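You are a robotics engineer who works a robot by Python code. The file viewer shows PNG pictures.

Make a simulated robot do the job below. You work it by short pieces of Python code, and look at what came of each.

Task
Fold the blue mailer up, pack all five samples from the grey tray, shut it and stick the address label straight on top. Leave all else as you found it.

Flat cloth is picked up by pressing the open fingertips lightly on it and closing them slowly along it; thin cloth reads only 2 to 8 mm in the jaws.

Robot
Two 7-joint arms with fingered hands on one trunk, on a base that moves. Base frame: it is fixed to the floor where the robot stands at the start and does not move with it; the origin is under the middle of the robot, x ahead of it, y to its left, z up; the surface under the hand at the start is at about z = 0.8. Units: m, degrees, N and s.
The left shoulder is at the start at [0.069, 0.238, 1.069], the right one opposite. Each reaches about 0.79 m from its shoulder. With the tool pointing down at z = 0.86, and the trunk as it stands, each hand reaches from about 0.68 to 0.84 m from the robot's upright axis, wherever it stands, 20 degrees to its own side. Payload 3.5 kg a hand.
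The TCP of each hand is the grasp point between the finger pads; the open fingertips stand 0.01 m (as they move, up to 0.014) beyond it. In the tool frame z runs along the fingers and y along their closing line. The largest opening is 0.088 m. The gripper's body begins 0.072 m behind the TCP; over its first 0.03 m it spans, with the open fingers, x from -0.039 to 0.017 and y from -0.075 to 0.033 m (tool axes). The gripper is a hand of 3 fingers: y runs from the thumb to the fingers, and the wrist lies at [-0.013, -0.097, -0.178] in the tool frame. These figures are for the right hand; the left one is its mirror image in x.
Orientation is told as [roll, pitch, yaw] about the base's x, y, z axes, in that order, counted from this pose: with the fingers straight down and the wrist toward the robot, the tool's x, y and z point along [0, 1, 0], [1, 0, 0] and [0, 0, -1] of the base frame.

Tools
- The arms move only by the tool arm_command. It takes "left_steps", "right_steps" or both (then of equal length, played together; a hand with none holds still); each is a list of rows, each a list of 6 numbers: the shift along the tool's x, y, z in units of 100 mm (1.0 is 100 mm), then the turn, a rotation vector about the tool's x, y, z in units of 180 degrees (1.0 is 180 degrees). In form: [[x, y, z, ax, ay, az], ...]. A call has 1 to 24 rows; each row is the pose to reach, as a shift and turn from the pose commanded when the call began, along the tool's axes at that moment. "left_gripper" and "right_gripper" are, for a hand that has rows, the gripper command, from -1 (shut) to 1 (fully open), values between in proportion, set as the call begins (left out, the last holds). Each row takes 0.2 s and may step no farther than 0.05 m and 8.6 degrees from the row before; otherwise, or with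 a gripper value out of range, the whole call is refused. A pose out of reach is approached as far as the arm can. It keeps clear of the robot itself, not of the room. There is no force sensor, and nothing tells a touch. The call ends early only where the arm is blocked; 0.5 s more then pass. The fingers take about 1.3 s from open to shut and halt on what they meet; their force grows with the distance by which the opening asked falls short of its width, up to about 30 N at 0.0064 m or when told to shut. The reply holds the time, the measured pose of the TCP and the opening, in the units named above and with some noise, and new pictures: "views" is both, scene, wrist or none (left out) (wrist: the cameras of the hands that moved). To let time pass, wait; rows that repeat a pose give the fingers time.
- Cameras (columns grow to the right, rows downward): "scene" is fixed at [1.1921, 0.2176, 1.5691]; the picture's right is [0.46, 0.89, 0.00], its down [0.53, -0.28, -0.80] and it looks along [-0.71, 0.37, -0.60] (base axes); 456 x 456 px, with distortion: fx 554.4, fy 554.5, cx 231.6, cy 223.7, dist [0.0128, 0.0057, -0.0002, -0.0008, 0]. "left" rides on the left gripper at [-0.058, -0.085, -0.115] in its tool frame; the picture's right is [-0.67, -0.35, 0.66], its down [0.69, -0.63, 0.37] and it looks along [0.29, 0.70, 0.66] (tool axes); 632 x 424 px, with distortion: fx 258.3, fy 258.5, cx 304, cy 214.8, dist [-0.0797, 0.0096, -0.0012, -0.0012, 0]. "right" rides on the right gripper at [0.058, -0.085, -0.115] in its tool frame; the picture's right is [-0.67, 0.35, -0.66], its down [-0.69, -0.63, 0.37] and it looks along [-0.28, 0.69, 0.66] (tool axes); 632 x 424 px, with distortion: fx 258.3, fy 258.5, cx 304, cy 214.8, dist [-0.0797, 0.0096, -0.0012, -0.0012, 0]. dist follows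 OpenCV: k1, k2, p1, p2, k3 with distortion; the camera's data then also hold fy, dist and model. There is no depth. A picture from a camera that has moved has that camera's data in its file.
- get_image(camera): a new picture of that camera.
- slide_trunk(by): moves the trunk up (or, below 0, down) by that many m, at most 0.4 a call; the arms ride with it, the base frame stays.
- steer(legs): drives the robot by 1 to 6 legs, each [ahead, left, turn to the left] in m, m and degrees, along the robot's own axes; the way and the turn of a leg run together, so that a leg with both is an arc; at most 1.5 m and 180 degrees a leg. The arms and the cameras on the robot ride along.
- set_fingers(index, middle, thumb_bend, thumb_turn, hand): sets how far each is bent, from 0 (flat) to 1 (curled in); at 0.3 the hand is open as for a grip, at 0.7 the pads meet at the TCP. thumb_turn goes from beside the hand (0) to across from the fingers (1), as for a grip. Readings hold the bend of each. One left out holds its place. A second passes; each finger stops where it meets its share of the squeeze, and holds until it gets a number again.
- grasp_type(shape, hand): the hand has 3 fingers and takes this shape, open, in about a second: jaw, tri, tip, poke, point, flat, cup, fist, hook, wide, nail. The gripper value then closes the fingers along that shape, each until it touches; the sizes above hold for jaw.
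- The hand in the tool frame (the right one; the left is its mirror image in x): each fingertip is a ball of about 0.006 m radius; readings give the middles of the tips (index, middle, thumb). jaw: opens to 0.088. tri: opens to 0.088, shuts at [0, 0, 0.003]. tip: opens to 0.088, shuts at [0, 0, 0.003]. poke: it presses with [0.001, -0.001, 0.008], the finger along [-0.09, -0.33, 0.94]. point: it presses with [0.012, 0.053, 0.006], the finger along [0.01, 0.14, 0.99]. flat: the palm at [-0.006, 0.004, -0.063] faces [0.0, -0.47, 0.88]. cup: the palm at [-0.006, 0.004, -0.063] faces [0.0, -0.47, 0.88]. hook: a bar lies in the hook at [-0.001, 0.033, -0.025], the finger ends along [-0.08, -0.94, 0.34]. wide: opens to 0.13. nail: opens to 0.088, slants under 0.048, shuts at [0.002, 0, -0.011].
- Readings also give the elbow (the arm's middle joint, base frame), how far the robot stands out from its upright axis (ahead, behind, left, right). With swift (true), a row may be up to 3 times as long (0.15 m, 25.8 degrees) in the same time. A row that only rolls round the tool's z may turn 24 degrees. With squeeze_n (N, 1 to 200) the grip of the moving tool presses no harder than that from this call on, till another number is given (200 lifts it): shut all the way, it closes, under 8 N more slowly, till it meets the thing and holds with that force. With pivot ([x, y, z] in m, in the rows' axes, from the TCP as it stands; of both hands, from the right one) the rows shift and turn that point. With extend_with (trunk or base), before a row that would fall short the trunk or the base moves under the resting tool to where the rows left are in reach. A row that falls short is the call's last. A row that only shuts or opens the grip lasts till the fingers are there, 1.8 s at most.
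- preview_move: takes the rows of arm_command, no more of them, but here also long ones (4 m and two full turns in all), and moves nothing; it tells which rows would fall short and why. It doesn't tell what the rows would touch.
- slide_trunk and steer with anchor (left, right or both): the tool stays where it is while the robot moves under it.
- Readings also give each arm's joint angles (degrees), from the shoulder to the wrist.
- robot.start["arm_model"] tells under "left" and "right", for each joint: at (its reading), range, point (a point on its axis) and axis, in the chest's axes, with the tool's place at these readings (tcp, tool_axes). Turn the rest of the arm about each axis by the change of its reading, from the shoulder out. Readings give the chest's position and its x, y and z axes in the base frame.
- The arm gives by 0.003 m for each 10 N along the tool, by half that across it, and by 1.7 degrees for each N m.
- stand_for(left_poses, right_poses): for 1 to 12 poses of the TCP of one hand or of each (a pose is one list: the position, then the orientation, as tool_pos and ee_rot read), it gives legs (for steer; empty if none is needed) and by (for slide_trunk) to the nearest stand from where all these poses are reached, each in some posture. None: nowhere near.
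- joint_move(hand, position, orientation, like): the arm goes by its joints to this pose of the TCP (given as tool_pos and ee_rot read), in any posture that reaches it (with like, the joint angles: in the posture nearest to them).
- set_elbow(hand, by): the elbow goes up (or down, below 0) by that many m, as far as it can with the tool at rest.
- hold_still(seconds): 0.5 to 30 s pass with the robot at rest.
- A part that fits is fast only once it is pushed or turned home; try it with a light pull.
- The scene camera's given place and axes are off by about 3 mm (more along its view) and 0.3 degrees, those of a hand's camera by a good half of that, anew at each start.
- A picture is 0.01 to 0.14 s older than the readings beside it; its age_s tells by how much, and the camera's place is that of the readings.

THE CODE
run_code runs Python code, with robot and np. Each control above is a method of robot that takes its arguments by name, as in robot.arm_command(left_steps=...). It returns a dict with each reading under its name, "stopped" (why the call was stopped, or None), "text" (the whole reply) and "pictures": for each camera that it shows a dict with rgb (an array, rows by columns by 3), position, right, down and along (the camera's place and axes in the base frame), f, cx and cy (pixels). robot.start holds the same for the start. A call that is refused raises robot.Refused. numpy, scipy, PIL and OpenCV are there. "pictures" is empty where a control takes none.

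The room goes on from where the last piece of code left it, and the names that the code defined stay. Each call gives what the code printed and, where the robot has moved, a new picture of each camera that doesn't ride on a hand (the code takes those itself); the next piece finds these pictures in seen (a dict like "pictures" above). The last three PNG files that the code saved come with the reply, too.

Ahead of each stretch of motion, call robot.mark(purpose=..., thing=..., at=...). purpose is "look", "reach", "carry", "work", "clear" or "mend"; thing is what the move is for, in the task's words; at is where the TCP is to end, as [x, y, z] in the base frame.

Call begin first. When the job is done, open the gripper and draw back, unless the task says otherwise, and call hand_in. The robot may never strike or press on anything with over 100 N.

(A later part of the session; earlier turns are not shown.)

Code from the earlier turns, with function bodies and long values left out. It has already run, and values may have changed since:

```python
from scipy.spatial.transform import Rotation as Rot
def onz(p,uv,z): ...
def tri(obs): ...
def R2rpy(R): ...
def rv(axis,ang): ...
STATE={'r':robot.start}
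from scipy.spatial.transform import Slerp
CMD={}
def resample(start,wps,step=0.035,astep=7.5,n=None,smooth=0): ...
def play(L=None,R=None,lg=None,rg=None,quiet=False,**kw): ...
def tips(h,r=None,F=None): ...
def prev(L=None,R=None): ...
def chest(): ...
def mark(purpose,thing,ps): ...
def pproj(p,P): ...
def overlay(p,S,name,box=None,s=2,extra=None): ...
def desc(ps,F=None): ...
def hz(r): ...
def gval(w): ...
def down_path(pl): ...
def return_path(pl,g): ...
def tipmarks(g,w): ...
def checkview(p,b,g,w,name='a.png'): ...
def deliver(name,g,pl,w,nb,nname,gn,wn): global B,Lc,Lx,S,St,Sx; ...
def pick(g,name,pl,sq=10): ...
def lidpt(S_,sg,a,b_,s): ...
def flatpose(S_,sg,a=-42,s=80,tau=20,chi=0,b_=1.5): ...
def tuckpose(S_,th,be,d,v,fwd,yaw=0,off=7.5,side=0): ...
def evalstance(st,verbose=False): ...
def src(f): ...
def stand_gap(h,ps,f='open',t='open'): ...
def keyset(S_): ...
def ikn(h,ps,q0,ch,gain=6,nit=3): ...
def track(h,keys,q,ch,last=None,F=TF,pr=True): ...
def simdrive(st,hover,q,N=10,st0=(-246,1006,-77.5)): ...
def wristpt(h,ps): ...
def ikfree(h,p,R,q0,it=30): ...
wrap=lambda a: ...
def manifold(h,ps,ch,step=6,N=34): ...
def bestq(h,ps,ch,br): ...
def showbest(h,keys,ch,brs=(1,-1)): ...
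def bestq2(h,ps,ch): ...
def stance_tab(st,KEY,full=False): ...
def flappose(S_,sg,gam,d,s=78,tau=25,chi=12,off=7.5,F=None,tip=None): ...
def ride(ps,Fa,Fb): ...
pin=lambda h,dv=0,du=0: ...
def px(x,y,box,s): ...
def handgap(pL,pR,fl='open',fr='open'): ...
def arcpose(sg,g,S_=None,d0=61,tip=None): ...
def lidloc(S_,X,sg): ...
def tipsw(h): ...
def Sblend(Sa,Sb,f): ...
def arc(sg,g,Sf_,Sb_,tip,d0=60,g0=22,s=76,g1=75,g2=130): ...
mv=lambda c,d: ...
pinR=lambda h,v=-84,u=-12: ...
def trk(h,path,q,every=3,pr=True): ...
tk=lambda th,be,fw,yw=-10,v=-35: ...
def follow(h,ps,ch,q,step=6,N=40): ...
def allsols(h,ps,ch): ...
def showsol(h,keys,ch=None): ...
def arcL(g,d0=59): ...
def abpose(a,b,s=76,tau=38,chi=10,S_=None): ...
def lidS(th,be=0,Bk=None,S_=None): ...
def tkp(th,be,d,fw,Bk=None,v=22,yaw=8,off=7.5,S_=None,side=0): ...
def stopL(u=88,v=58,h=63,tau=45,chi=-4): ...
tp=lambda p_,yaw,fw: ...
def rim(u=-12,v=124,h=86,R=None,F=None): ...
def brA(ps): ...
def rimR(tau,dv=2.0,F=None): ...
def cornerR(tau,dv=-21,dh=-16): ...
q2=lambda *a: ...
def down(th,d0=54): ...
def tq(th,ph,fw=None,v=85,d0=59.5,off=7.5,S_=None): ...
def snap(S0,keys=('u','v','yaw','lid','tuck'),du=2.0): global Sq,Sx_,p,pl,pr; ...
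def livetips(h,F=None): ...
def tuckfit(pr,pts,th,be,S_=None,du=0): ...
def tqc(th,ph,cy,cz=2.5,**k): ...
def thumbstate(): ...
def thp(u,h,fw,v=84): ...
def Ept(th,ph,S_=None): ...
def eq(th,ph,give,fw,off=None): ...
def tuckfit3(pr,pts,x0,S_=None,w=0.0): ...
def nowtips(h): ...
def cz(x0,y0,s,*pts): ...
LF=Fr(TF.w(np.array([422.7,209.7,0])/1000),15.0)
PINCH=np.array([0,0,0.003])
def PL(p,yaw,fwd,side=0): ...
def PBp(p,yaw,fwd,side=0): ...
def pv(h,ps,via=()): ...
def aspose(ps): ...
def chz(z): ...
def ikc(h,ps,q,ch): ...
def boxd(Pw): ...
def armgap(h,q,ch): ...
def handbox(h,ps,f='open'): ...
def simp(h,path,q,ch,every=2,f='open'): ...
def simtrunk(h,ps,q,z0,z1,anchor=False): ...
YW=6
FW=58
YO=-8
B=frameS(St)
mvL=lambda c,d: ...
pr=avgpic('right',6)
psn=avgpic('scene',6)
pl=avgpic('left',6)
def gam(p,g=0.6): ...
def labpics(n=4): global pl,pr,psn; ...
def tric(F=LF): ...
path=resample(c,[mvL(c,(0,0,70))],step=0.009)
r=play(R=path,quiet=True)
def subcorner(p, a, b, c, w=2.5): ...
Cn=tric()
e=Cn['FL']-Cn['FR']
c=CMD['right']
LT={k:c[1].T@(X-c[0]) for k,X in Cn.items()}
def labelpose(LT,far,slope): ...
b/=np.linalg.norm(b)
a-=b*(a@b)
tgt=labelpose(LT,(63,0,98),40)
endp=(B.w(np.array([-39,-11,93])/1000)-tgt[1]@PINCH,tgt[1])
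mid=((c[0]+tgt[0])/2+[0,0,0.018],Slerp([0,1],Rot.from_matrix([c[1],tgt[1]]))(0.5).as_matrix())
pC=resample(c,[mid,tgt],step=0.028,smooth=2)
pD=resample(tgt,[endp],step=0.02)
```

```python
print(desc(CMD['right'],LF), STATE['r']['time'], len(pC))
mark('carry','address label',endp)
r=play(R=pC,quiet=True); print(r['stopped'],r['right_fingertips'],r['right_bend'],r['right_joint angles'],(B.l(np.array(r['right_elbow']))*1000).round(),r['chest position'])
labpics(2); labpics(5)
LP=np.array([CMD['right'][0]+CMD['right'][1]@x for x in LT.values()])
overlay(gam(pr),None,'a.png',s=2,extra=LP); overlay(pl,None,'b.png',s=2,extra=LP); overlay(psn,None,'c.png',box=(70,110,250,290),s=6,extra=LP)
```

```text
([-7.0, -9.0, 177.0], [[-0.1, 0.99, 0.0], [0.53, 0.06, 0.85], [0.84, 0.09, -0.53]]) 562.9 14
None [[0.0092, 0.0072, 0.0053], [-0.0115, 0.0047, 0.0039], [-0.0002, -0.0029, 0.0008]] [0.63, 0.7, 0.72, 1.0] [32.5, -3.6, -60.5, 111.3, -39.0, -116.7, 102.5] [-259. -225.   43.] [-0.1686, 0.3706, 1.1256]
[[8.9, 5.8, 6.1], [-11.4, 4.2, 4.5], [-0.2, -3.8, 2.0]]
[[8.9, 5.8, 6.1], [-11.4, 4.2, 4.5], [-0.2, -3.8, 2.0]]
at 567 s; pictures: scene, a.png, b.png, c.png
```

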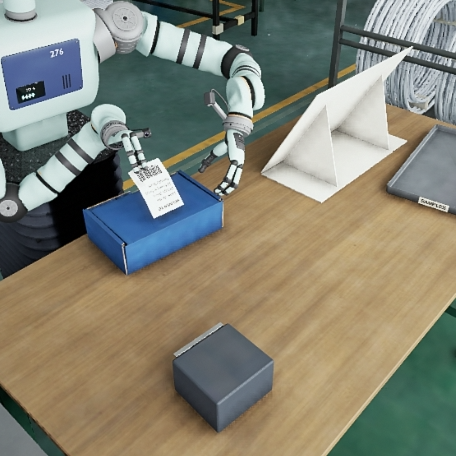

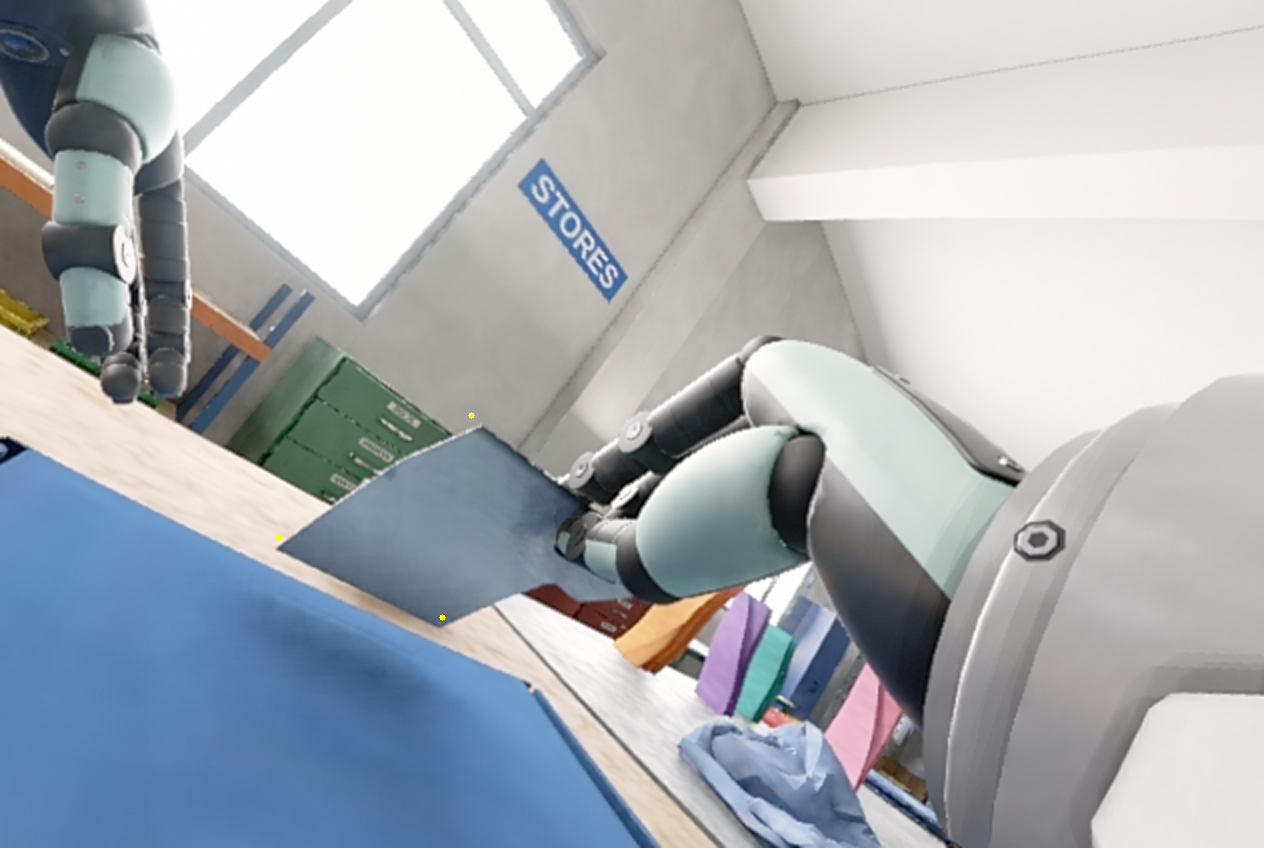

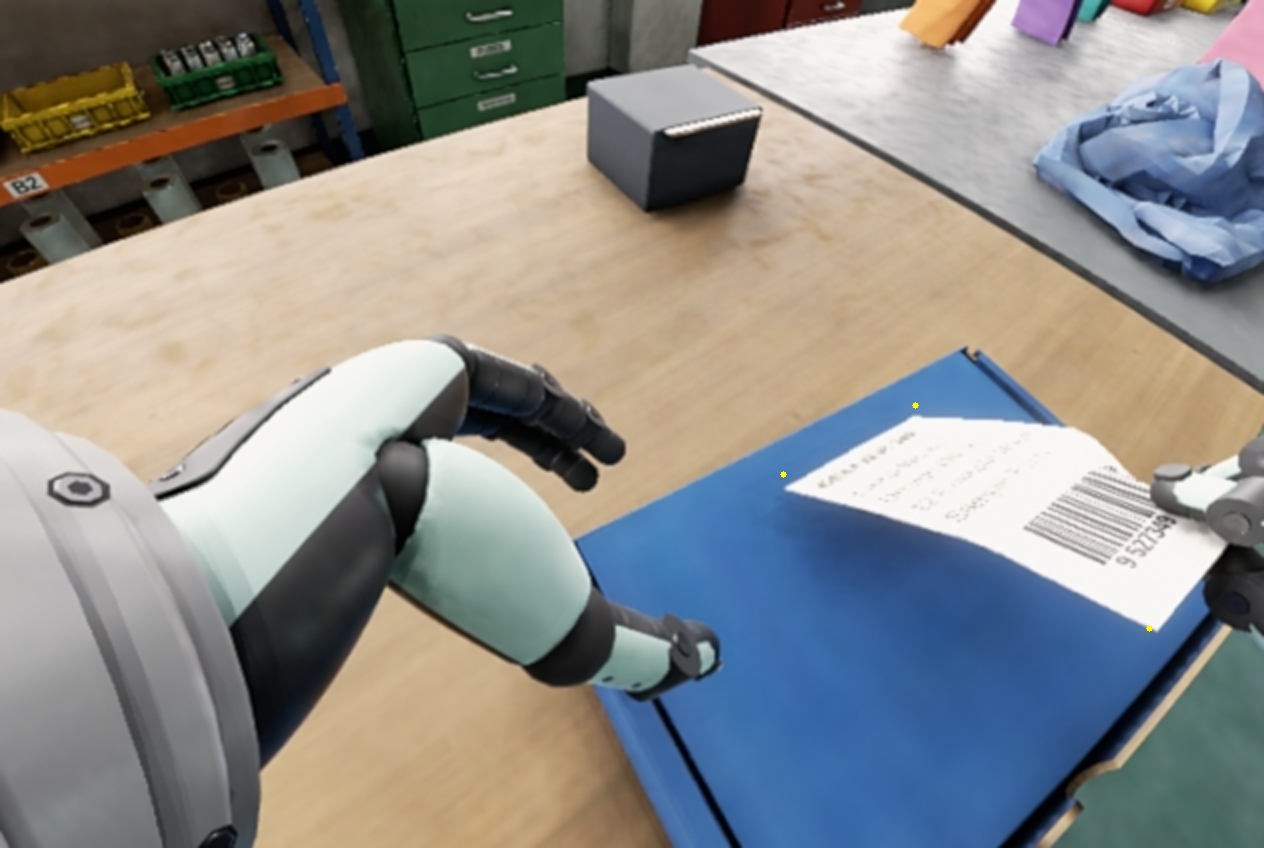

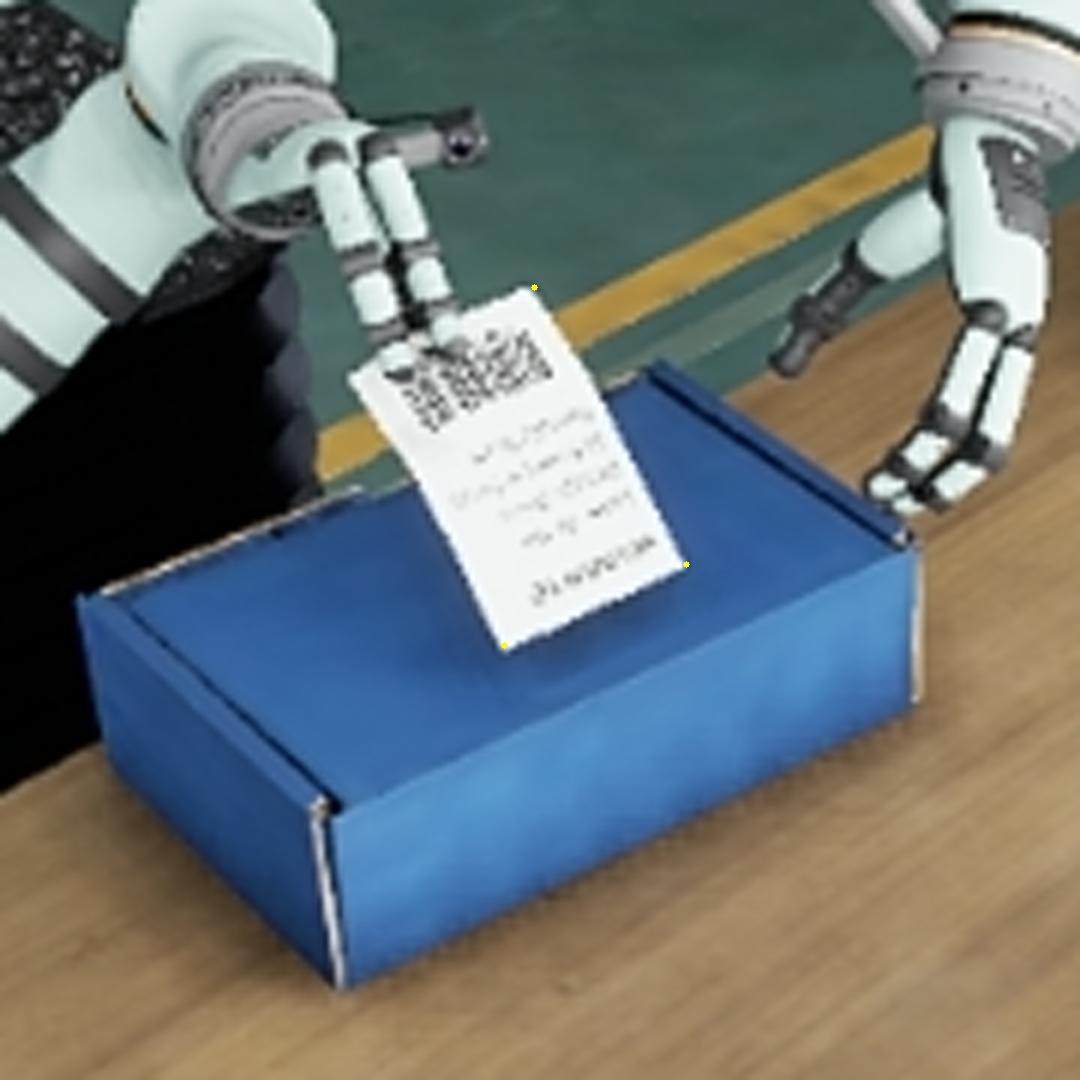

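```python
def refine(p,d,nb):
    out={}
    for k,(a,c_) in nb.items():
        b=d[k]; out[k]=subcorner(p,b+(d[a[0]]-b)*a[1],b,b+(d[c_[0]]-b)*c_[1],w=2.0)
    return out
s0=dict(zip(['NL','NR','FR','FL'],cz(70,110,6,(530,287),(349,377),(505,650),(686,566))))
l0=dict(zip(['FL','FR','NL','mR','mL','mN'],q2((785,488),(917,417),(1157,631),(1060,427),(960,537),(1215,553))))
r0=dict(zip(['FL','FR','NL','mR','mL','mN'],q2((278,549),(441,628),(482,426),(520,594),(380,475),(560,480))))
s_=refine(psn,s0,{'FL':(('FR',.8),('NL',.5)),'FR':(('FL',.8),('NR',.5)),'NL':(('NR',.3),('FL',.25))})
l_=refine(pl,{k:np.array(v) for k,v in l0.items()},{'FL':(('FR',.9),('mL',.9)),'FR':(('FL',.9),('mR',.7)),'NL':(('mN',.9),('mL',.8))})
r_=refine(pr,{k:np.array(v) for k,v in r0.items()},{'FL':(('FR',.9),('mL',.3)),'FR':(('FL',.9),('mR',.6))})
for d,d0 in ((s_,s0),(l_,l0),(r_,r0)): print({k:np.round(d[k]-d0[k],1).tolist() for k in d})
Cn=tric(B); e=B.R.T@(Cn['FL']-Cn['FR']); print('far edge',(e*1000).round(1),np.degrees(np.arctan2(-e[0],e[1])).round(2))
a=B.R.T@(Cn['FL']-Cn['NL']); print('left edge',(a*1000).round(1),np.degrees(np.arctan2(a[1],a[0])).round(2))
def edgeline(p,P0,P1,h,w=3,n=30):
    from scipy.ndimage import map_coordinates
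    G=p['rgbf']; Q=pproj(p,B.w(np.linspace(P0,P1,n)/1000)); d=Q[-1]-Q[0]; d/=np.linalg.norm(d); nn=np.array([-d[1],d[0]]); out=[]
    for q in Q:
        s=np.linspace(-w,w,49); Z=q+s[:,None]*nn; g=sum(np.abs(np.gradient(map_coordinates(G[...,c_],[Z[:,1],Z[:,0]],order=3))) for c_ in range(3))**3
        out.append(q+nn*(g@s/g.sum()))
    return B.l(onz(p,np.array(out),0.8+h/1000))*1000
for nm,p_,v0,v1 in (('scene',psn,-105,105),('left',pl,-105,90),('right',pr,-105,100)):
    E=edgeline(p_,(85,v0,79.5),(85,v1,79.5),79.5); k=np.polyfit(E[:,1],E[:,0],1); print(nm,'back edge yaw',np.degrees(-k[0]).round(2),'u',k[1].round(1),'sd',np.std(E[:,0]-np.polyval(k,E[:,1])).round(2))
print((B.l(nowtips('right'))*1000).round(1))
```

```text
{'FL': [-0.1, 0.1], 'FR': [-0.5, 0.3], 'NL': [0.1, -0.1]}
{'FL': [-1.4, -0.1], 'FR': [-2.3, -0.5], 'NL': [-0.2, 0.3]}
{'FL': [-1.9, -0.3], 'FR': [-1.1, -0.1]}
NL [-25.4  38.2 169.8] [array([-0., -0.]), array([-0.3, -0. ])]
FR [ 60.6 -37.6  93.8] [array([-0.1,  0. ]), array([ 0.6, -0.4]), array([-0.9,  0. ])]
FL [59.7 38.7 94.3] [array([-0.4,  0.1]), array([ 0.7, -0.9]), array([-2.2, -0.5])]
far edge [-0.9 76.3  0.5] 0.69
left edge [ 85.1   0.5 -75.5] 0.36
scene back edge yaw 0.33 u 84.4 sd 0.24
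left back edge yaw 0.57 u 83.8 sd 0.08
right back edge yaw 0.36 u 84.3 sd 0.48
[[ -8.8  -3.3 169. ]
 [-15.9 -22.2 166. ]
 [-19.3  -9.2 162. ]]
at 567 s; pictures: scene
```

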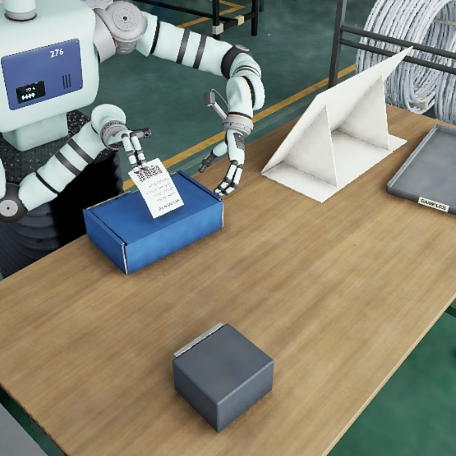

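```python
c=CMD['right']; cl=CMD['left']
arcp=[(71.5,76),(55,86.5),(40,93),(27,97.5),(15.5,100.5)]
wp=[mv(c,(3.2-(x-76),-0.5,-14.5-(71.5-dz))) for dz,x in arcp]
pD=resample(c,wp,step=0.009); print(len(pD),desc(pD[-1]))
hovL2=mv(cl,(-8,-38,0)); pLh=resample(cl,[hovL2],n=len(pD))
prev(L=pLh,R=pD); print(handgap(hovL2,pD[-1],'open','shut'),handbox('right',pD[-1],'shut'),handbox('left',hovL2))
mark('carry','address label',pD[-1])
r=play(L=pLh,R=pD,lg=gval(8),quiet=True); print(r['stopped'],r['right_fingertips'],r['left_fingertips'],r['right_joint angles'],r['left_joint angles'])
labpics(2); labpics(5); print(tips('right').round(1),tips('left').round(1))
TL=B.w(np.array([[63.5,38,80],[63.5,-38,80],[-52.5,38,80],[-52.5,-38,80]])/1000)
overlay(gam(pr),None,'a.png',s=2,extra=TL); overlay(pl,None,'b.png',s=2,extra=TL); overlay(psn,None,'c.png',box=(70,110,250,290),s=6,extra=TL)
```

```text
9 ([-40.0, -10.0, 96.0], [[0.25, 0.96, 0.12], [0.5, -0.23, 0.84], [0.83, -0.15, -0.53]])
every row is in reach
left fingertips at the last pose, as now bent (base frame): [[0.311, 0.595, 0.92], [0.308, 0.604, 0.91], [0.241, 0.594, 0.933]]
right fingertips at the last pose, as now bent (base frame): [[0.212, 0.506, 0.899], [0.209, 0.486, 0.895], [0.203, 0.498, 0.891]]
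('thtip', 'idx', 83) ('thtip', 2) ('midtip', 25)
None [[0.0084, 0.0084, 0.0047], [-0.0097, 0.0065, 0.0037], [0.0008, -0.0043, 0.0017]] [[-0.0048, 0.0088, 0.0028], [0.0089, 0.0092, 0.0036], [0.0, -0.0085, 0.0021]] [26.8, -0.4, -66.6, 104.7, -41.7, -118.0, 115.4] [54.4, 56.3, -39.3, 106.5, -118.9, 67.3, -140.5]
[[9.1, 7.5, 5.9], [-10.3, 4.9, 4.9], [0.6, -5.4, 2.5]]
[[9.1, 7.5, 5.9], [-10.3, 4.9, 4.9], [0.6, -5.4, 2.5]]
[[-30.4  -5.2 100.1]
 [-36.7 -22.1  97. ]
 [-41.1  -9.2  90.2]] [[ 59.8  67.  124.8]
 [ 59.3  76.8 115.2]
 [ 43.   73.4 126.1]]
at 569 s; pictures: scene, a.png, b.png, c.png
```

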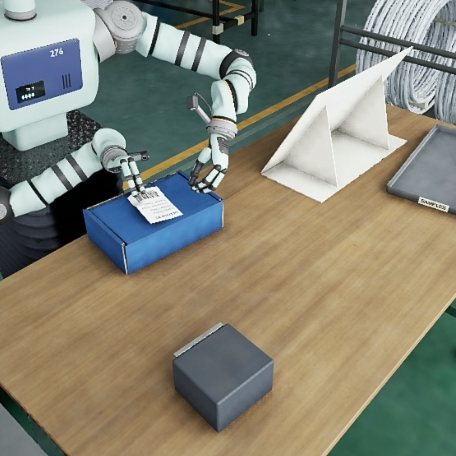

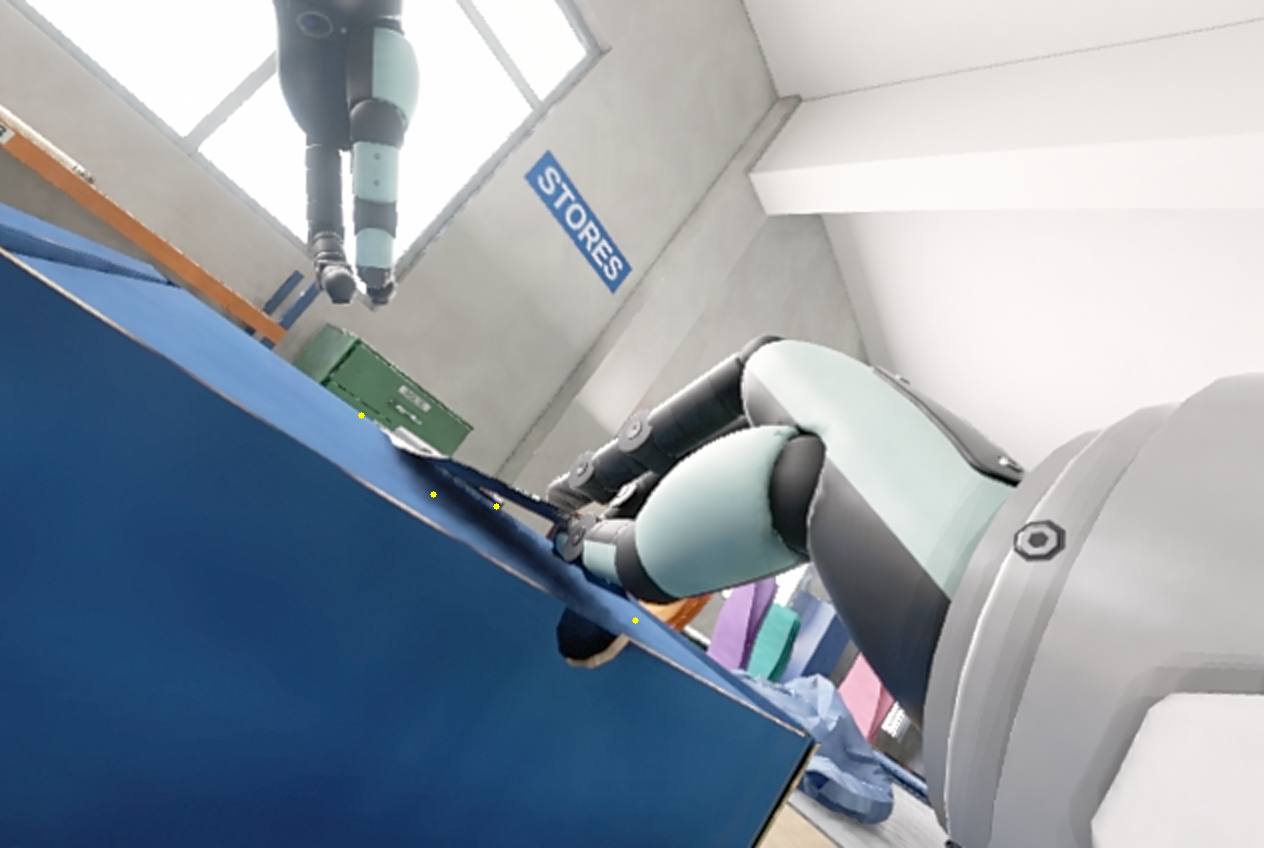

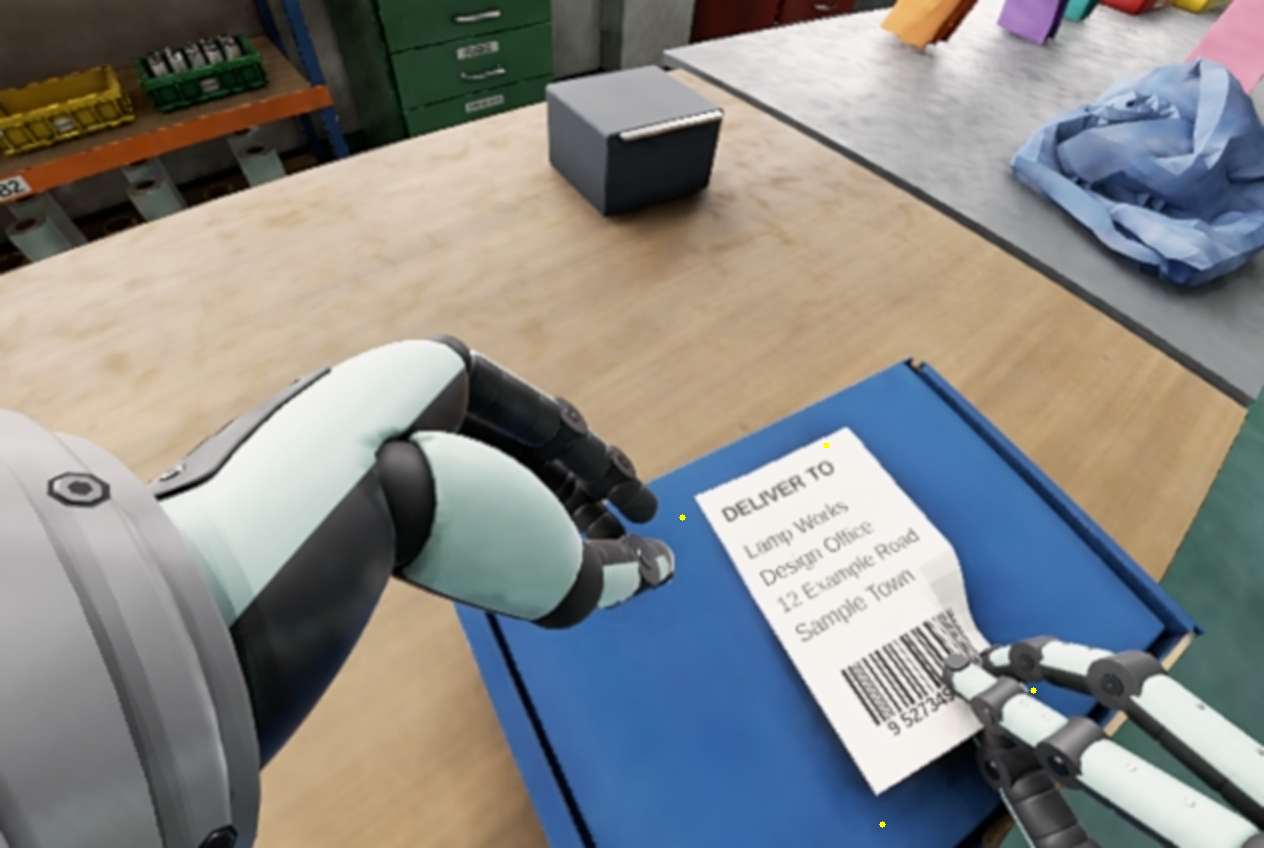

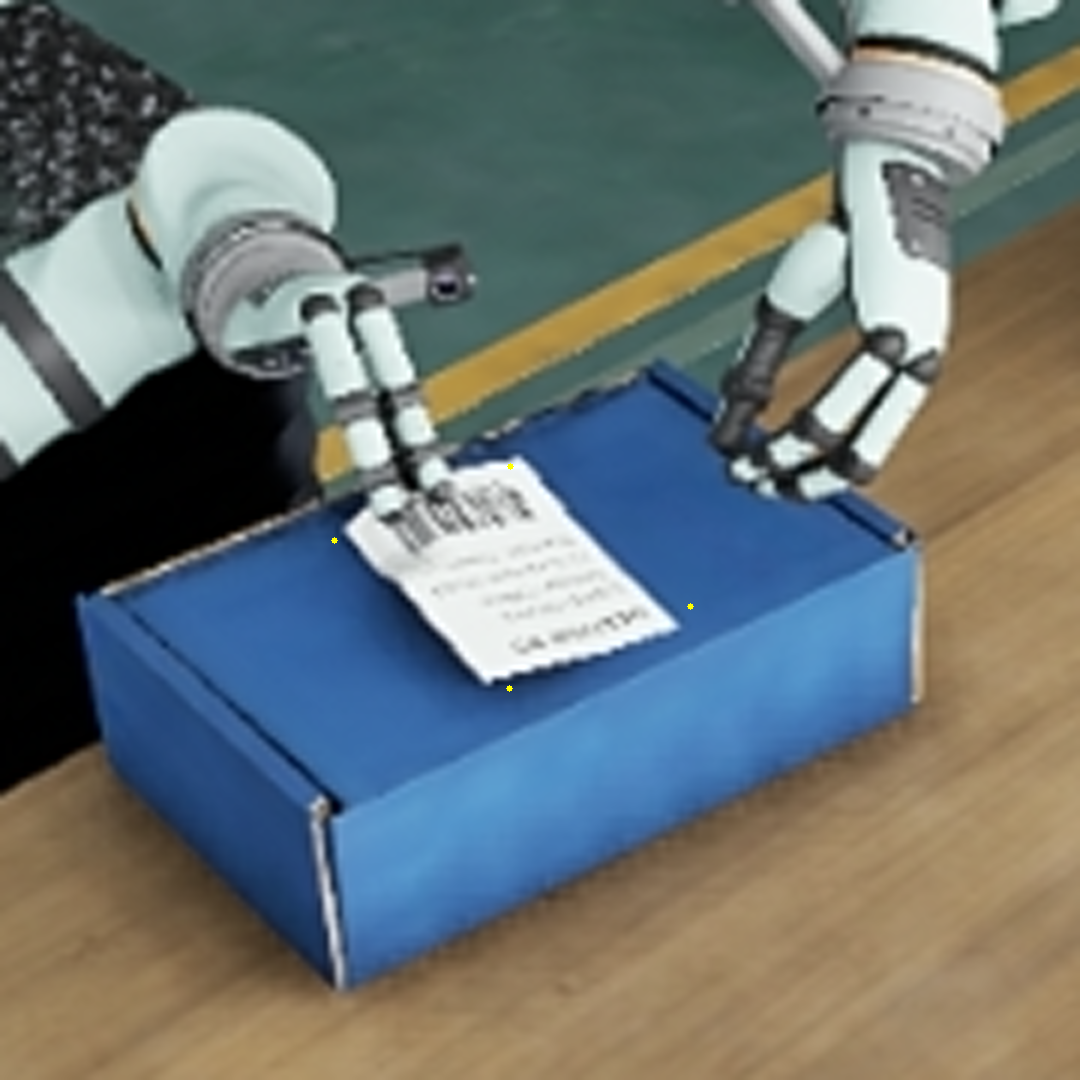

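```python
s0=dict(zip(['NL','NR','FR','FL','kR'],cz(70,110,6,(522,457),(344,530),(486,685),(680,627),(400,583))))
l0={k:np.array(v) for k,v in zip(['FL','FR','NL','kR','mN'],q2((696,497),(847,427),(877,795),(955,550),(975,735)))}
s_=refine(psn,s0,{'FL':(('FR',.8),('NL',.6)),'FR':(('FL',.8),('kR',.8))}); s_['NL']=s0['NL']; s_['kR']=s0['kR']
l_=refine(pl,l0,{'FL':(('FR',.9),('NL',.5)),'FR':(('FL',.9),('kR',.8)),'NL':(('mN',.8),('FL',.3))}); r_={}
for d,d0 in ((s_,s0),(l_,l0)): print({k:np.round(d[k]-d0[k],1).tolist() for k in d})
def labrep():
    global Cn
    Cn=tric(B); e=B.R.T@(Cn['FL']-Cn['FR']); print('far edge',(e*1000).round(1),np.degrees(np.arctan2(-e[0],e[1])).round(2))
    a=B.R.T@(Cn['FL']-Cn['NL']); print('left edge',(a*1000).round(1),np.degrees(np.arctan2(a[1],a[0])).round(2))
labrep()
X,e=tri([(psn,s0['kR']),(pl,l0['kR'])]); print((B.l(X)*1000).round(1),e)
for nm,p_,v0,v1 in (('scene',psn,-105,105),('left',pl,-105,30)):
    E=edgeline(p_,(85,v0,79.5),(85,v1,79.5),79.5); k=np.polyfit(E[:,1],E[:,0],1); print(nm,'back edge yaw',np.degrees(-k[0]).round(2),'u',k[1].round(1),'sd',np.std(E[:,0]-np.polyval(k,E[:,1])).round(2))
overlay(gam(pr),None,'a.png',box=(170,190,350,330),s=7); overlay(pl,None,'b.png',box=(330,195,560,424),s=5)
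```

```text
{'FL': [0.3, 0.3], 'FR': [-0.4, -0.5], 'NL': [0.0, 0.0], 'kR': [0.0, 0.0]}
{'FL': [-0.8, -0.0], 'FR': [-0.0, -0.4], 'NL': [-0.5, 0.1]}
NL [-43.2  38.2  88.8] [array([-0., -0.]), array([-0., -0.])]
FR [ 64.3 -47.5  87.6] [array([0.1, 0. ]), array([0.3, 0. ])]
FL [70.1 28.7 78.2] [array([-0.4, -0. ]), array([-1. , -0.1])]
far edge [ 5.8 76.2 -9.4] -4.35
left edge [113.3  -9.5 -10.7] -4.81
[  0.6 -41.8  91.8] [array([-0.3, -0.1]), array([-0.9, -0.1])]
scene back edge yaw 0.31 u 84.4 sd 0.26
left back edge yaw 0.58 u 83.9 sd 0.08
at 569 s; pictures: a.png, b.png
```

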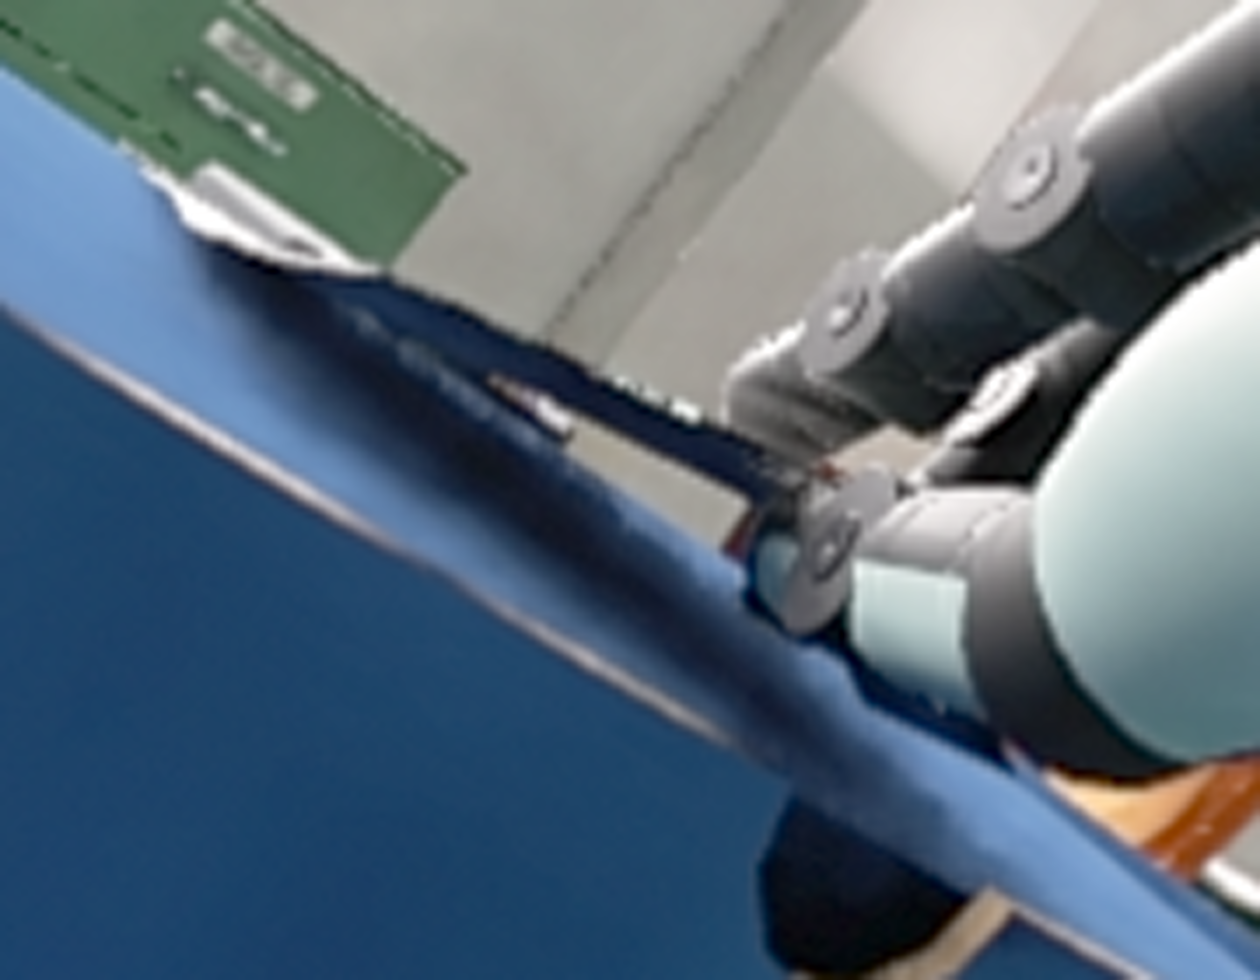

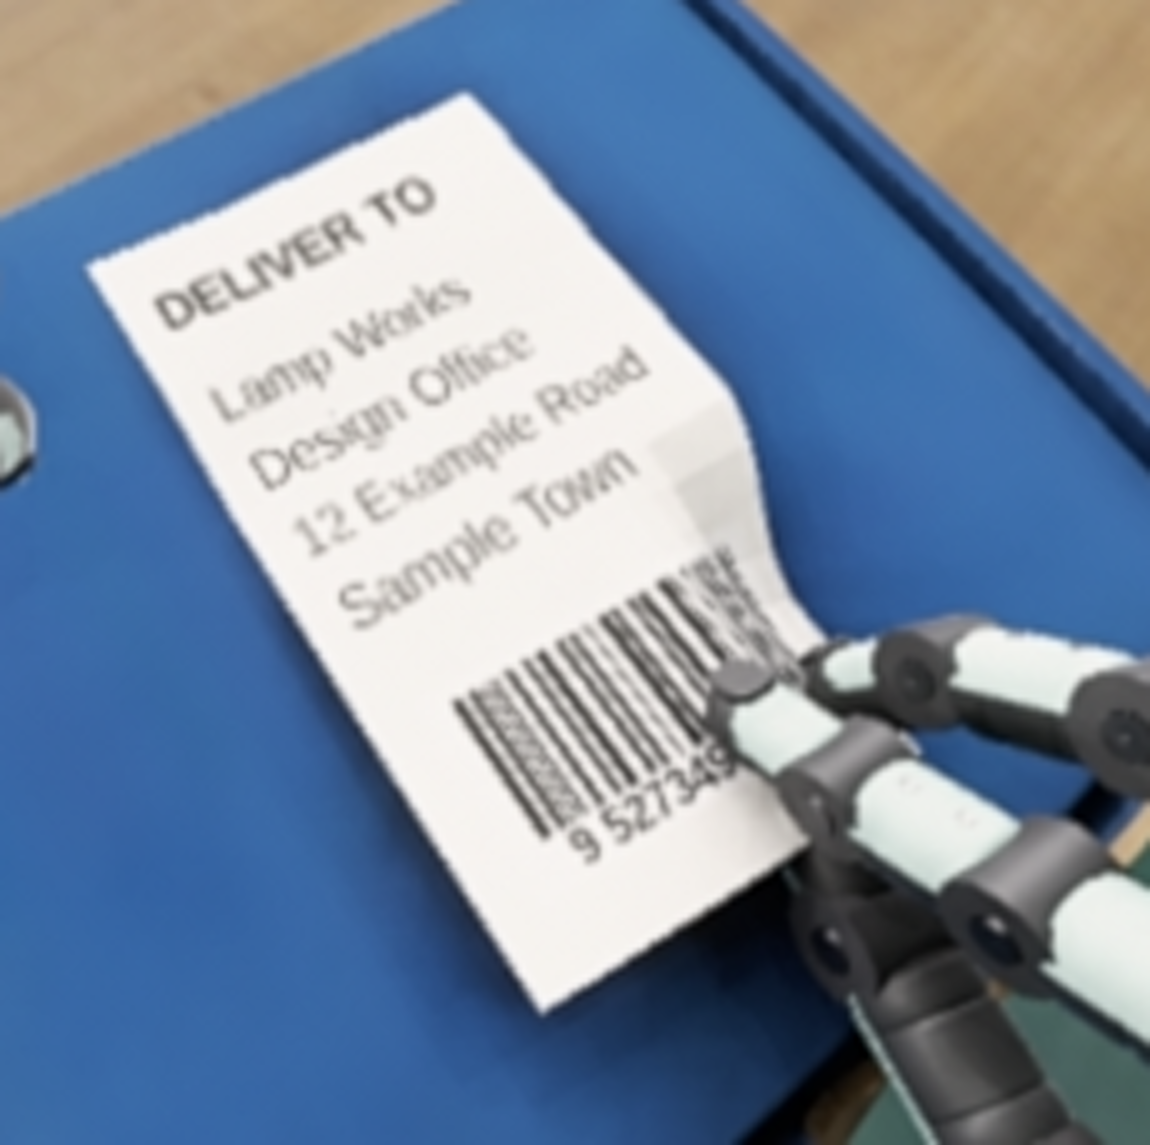

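```python
c=CMD['right']; piv=c[0]+c[1]@PINCH
def yawabout(c,piv,a,d): Rz=rv([0,0,1],a); return (piv+Rz@(c[0]-piv)+B.R@np.array(d)/1000,Rz@c[1])
t2=yawabout(c,piv,5.2,(-4,0,0)); path=resample(c,[t2],n=4)
mark('carry','address label',t2)
r=play(R=path,quiet=True); print(r['stopped'],r['right_fingertips'])
labpics(2); labpics(5)
overlay(pl,None,'b.png',s=2,extra=TL); overlay(psn,None,'c.png',box=(70,110,250,290),s=6,extra=TL)
```

```text
None [[0.0099, 0.01, 0.0061], [-0.0096, 0.004, 0.0037], [0.0008, -0.0043, 0.0017]]
[[9.4, 9.2, 6.8], [-10.1, 2.6, 5.1], [0.7, -5.4, 2.6]]
[[9.4, 9.2, 6.8], [-10.1, 2.6, 5.1], [0.7, -5.4, 2.6]]
at 570 s; pictures: scene, b.png, c.png
```

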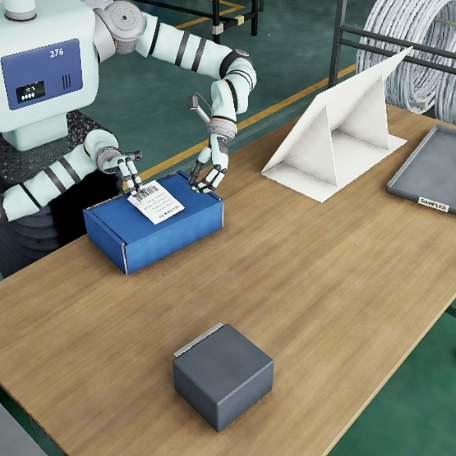

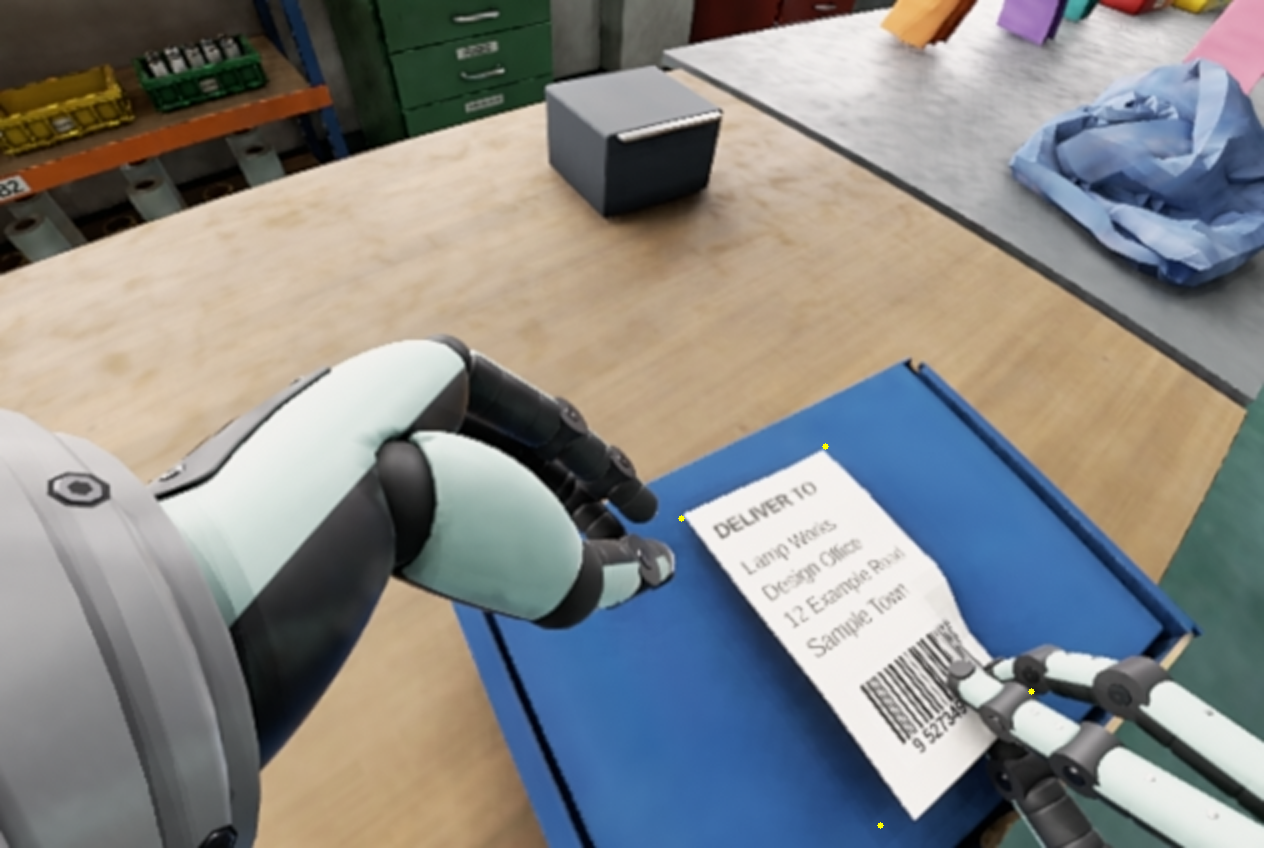

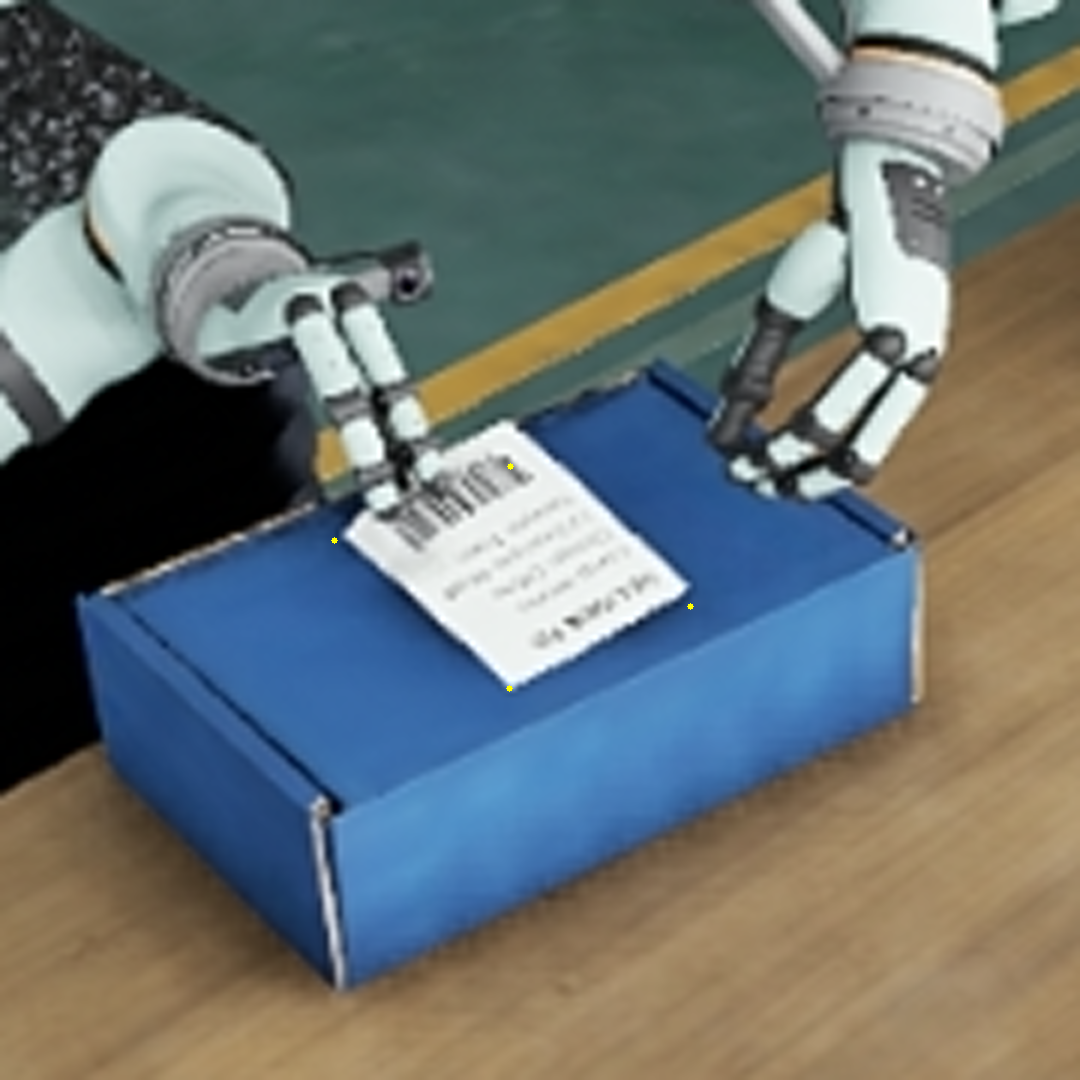

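```python
s0=dict(zip(['NL','NR','FR','FL','kR'],cz(70,110,6,(508,420),(342,538),(510,687),(692,587),(400,588))))
l0={k:np.array(v) for k,v in zip(['FL','FR','NL','kR','mN'],q2((684,513),(824,451),(915,820),(942,570),(985,750)))}
s_=refine(psn,s0,{'FL':(('FR',.8),('NL',.5)),'FR':(('FL',.8),('kR',.8))}); s_['NL']=s0['NL']
l_=refine(pl,l0,{'FL':(('FR',.9),('NL',.4)),'FR':(('FL',.9),('kR',.8)),'NL':(('mN',.8),('FL',.3))}); r_={}
for d,d0 in ((s_,s0),(l_,l0)): print({k:np.round(d[k]-d0[k],1).tolist() for k in d})
labrep()
cl=CMD['left']; TM=np.array(STATE['r']['left_fingertips'][1]); print(TM,tips('left').round(1))
def lpress(u,v,h,R_=None,tip=None):
    R_=cl[1] if R_ is None else R_; return (B.w(np.array([u,v,h])/1000)-R_@(TM if tip is None else tip),R_)
pinL=lpress(45,0,81); pP=resample(cl,[lpress(47,20,108),lpress(45,0,97),pinL],step=0.015,smooth=1)
q=simp('left',pP,np.array(STATE['r']['left_joint angles']),chest(),3,'shut'); prev(L=pP); print(handgap(pinL,CMD['right'],'shut','open'))
```

```text
{'FL': [0.0, 0.1], 'FR': [0.6, 0.2], 'NL': [0.0, 0.0]}
{'FL': [-0.8, 0.6], 'FR': [0.2, -0.8], 'NL': [-0.4, 0.4]}
NL [-50.2  37.8 101.9] [array([-0., -0.]), array([-0.1, -0. ])]
FR [ 63.  -36.7  79.2] [array([-0.3, -0.1]), array([-0.9, -0.1])]
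FL [62.8 39.6 86.8] [array([-0.1, -0. ]), array([-0.4, -0. ])]
far edge [-0.1 76.3  7.5] 0.11
left edge [113.    1.8 -15.1] 0.9
[0.0089 0.0092 0.0036] [[ 59.9  66.6 125.3]
 [ 59.4  76.4 115.7]
 [ 43.1  72.9 126.6]]
  0 [55, 55, -40, 107, -121, 67, -139]  (107, 177, [[-203, 394, 220], [0, 196, 266], [21, 163, 227]]) ('midtip', 29)
  3 [57, 50, -43, 109, -128, 67, -132]  (96, 166, [[-189, 374, 210], [-8, 156, 260], [12, 123, 221]]) ('midtip', 22)
  6 [56, 46, -46, 107, -133, 66, -129]  (69, 149, [[-185, 359, 193], [-11, 133, 233], [9, 101, 194]]) ('midtip', -4)
every row is in reach
left fingertips at the last pose, as now bent (base frame): [[0.288, 0.516, 0.89], [0.285, 0.526, 0.881], [0.269, 0.519, 0.892]]
('th', 'idxtip', 38)
at 570 s; pictures: scene
```

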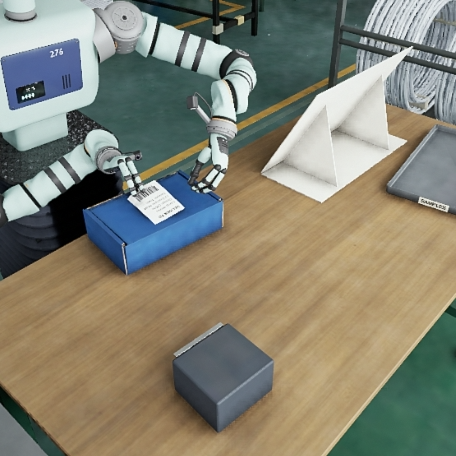

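```python
pinL=lpress(45,0,82); pP=resample(cl,[lpress(48,16,108),lpress(45,0,99)],step=0.02,smooth=1); pP+=resample(pP[-1],[pinL],step=0.006)
mark('work','address label',pinL)
r=play(L=pP,quiet=True); print(r['stopped'],r['left_fingertips'],tips('left').round(1),((np.array(r['left_tool_pos'])-CMD['left'][0])@B.R*1000).round(1))
labpics(2); labpics(4)
overlay(gam(pr),None,'a.png',s=2,extra=TL); overlay(pl,None,'b.png',s=2,extra=TL); overlay(psn,None,'c.png',box=(70,110,250,290),s=6,extra=TL)
```

```text
None [[-0.0048, 0.0088, 0.0028], [0.0083, 0.0072, 0.0025], [0.0, -0.0085, 0.0021]] [[44.8 -9.9 94. ]
 [42.7  0.3 86. ]
 [28.  -3.6 95.2]] [-0.7 -0.2  2.3]
[[9.5, 8.7, 5.9], [-10.9, 3.0, 3.7], [0.7, -5.4, 2.6]]
[[9.5, 8.7, 5.9], [-10.9, 3.0, 3.7], [0.7, -5.4, 2.6]]
at 572 s; pictures: scene, a.png, b.png, c.png
```

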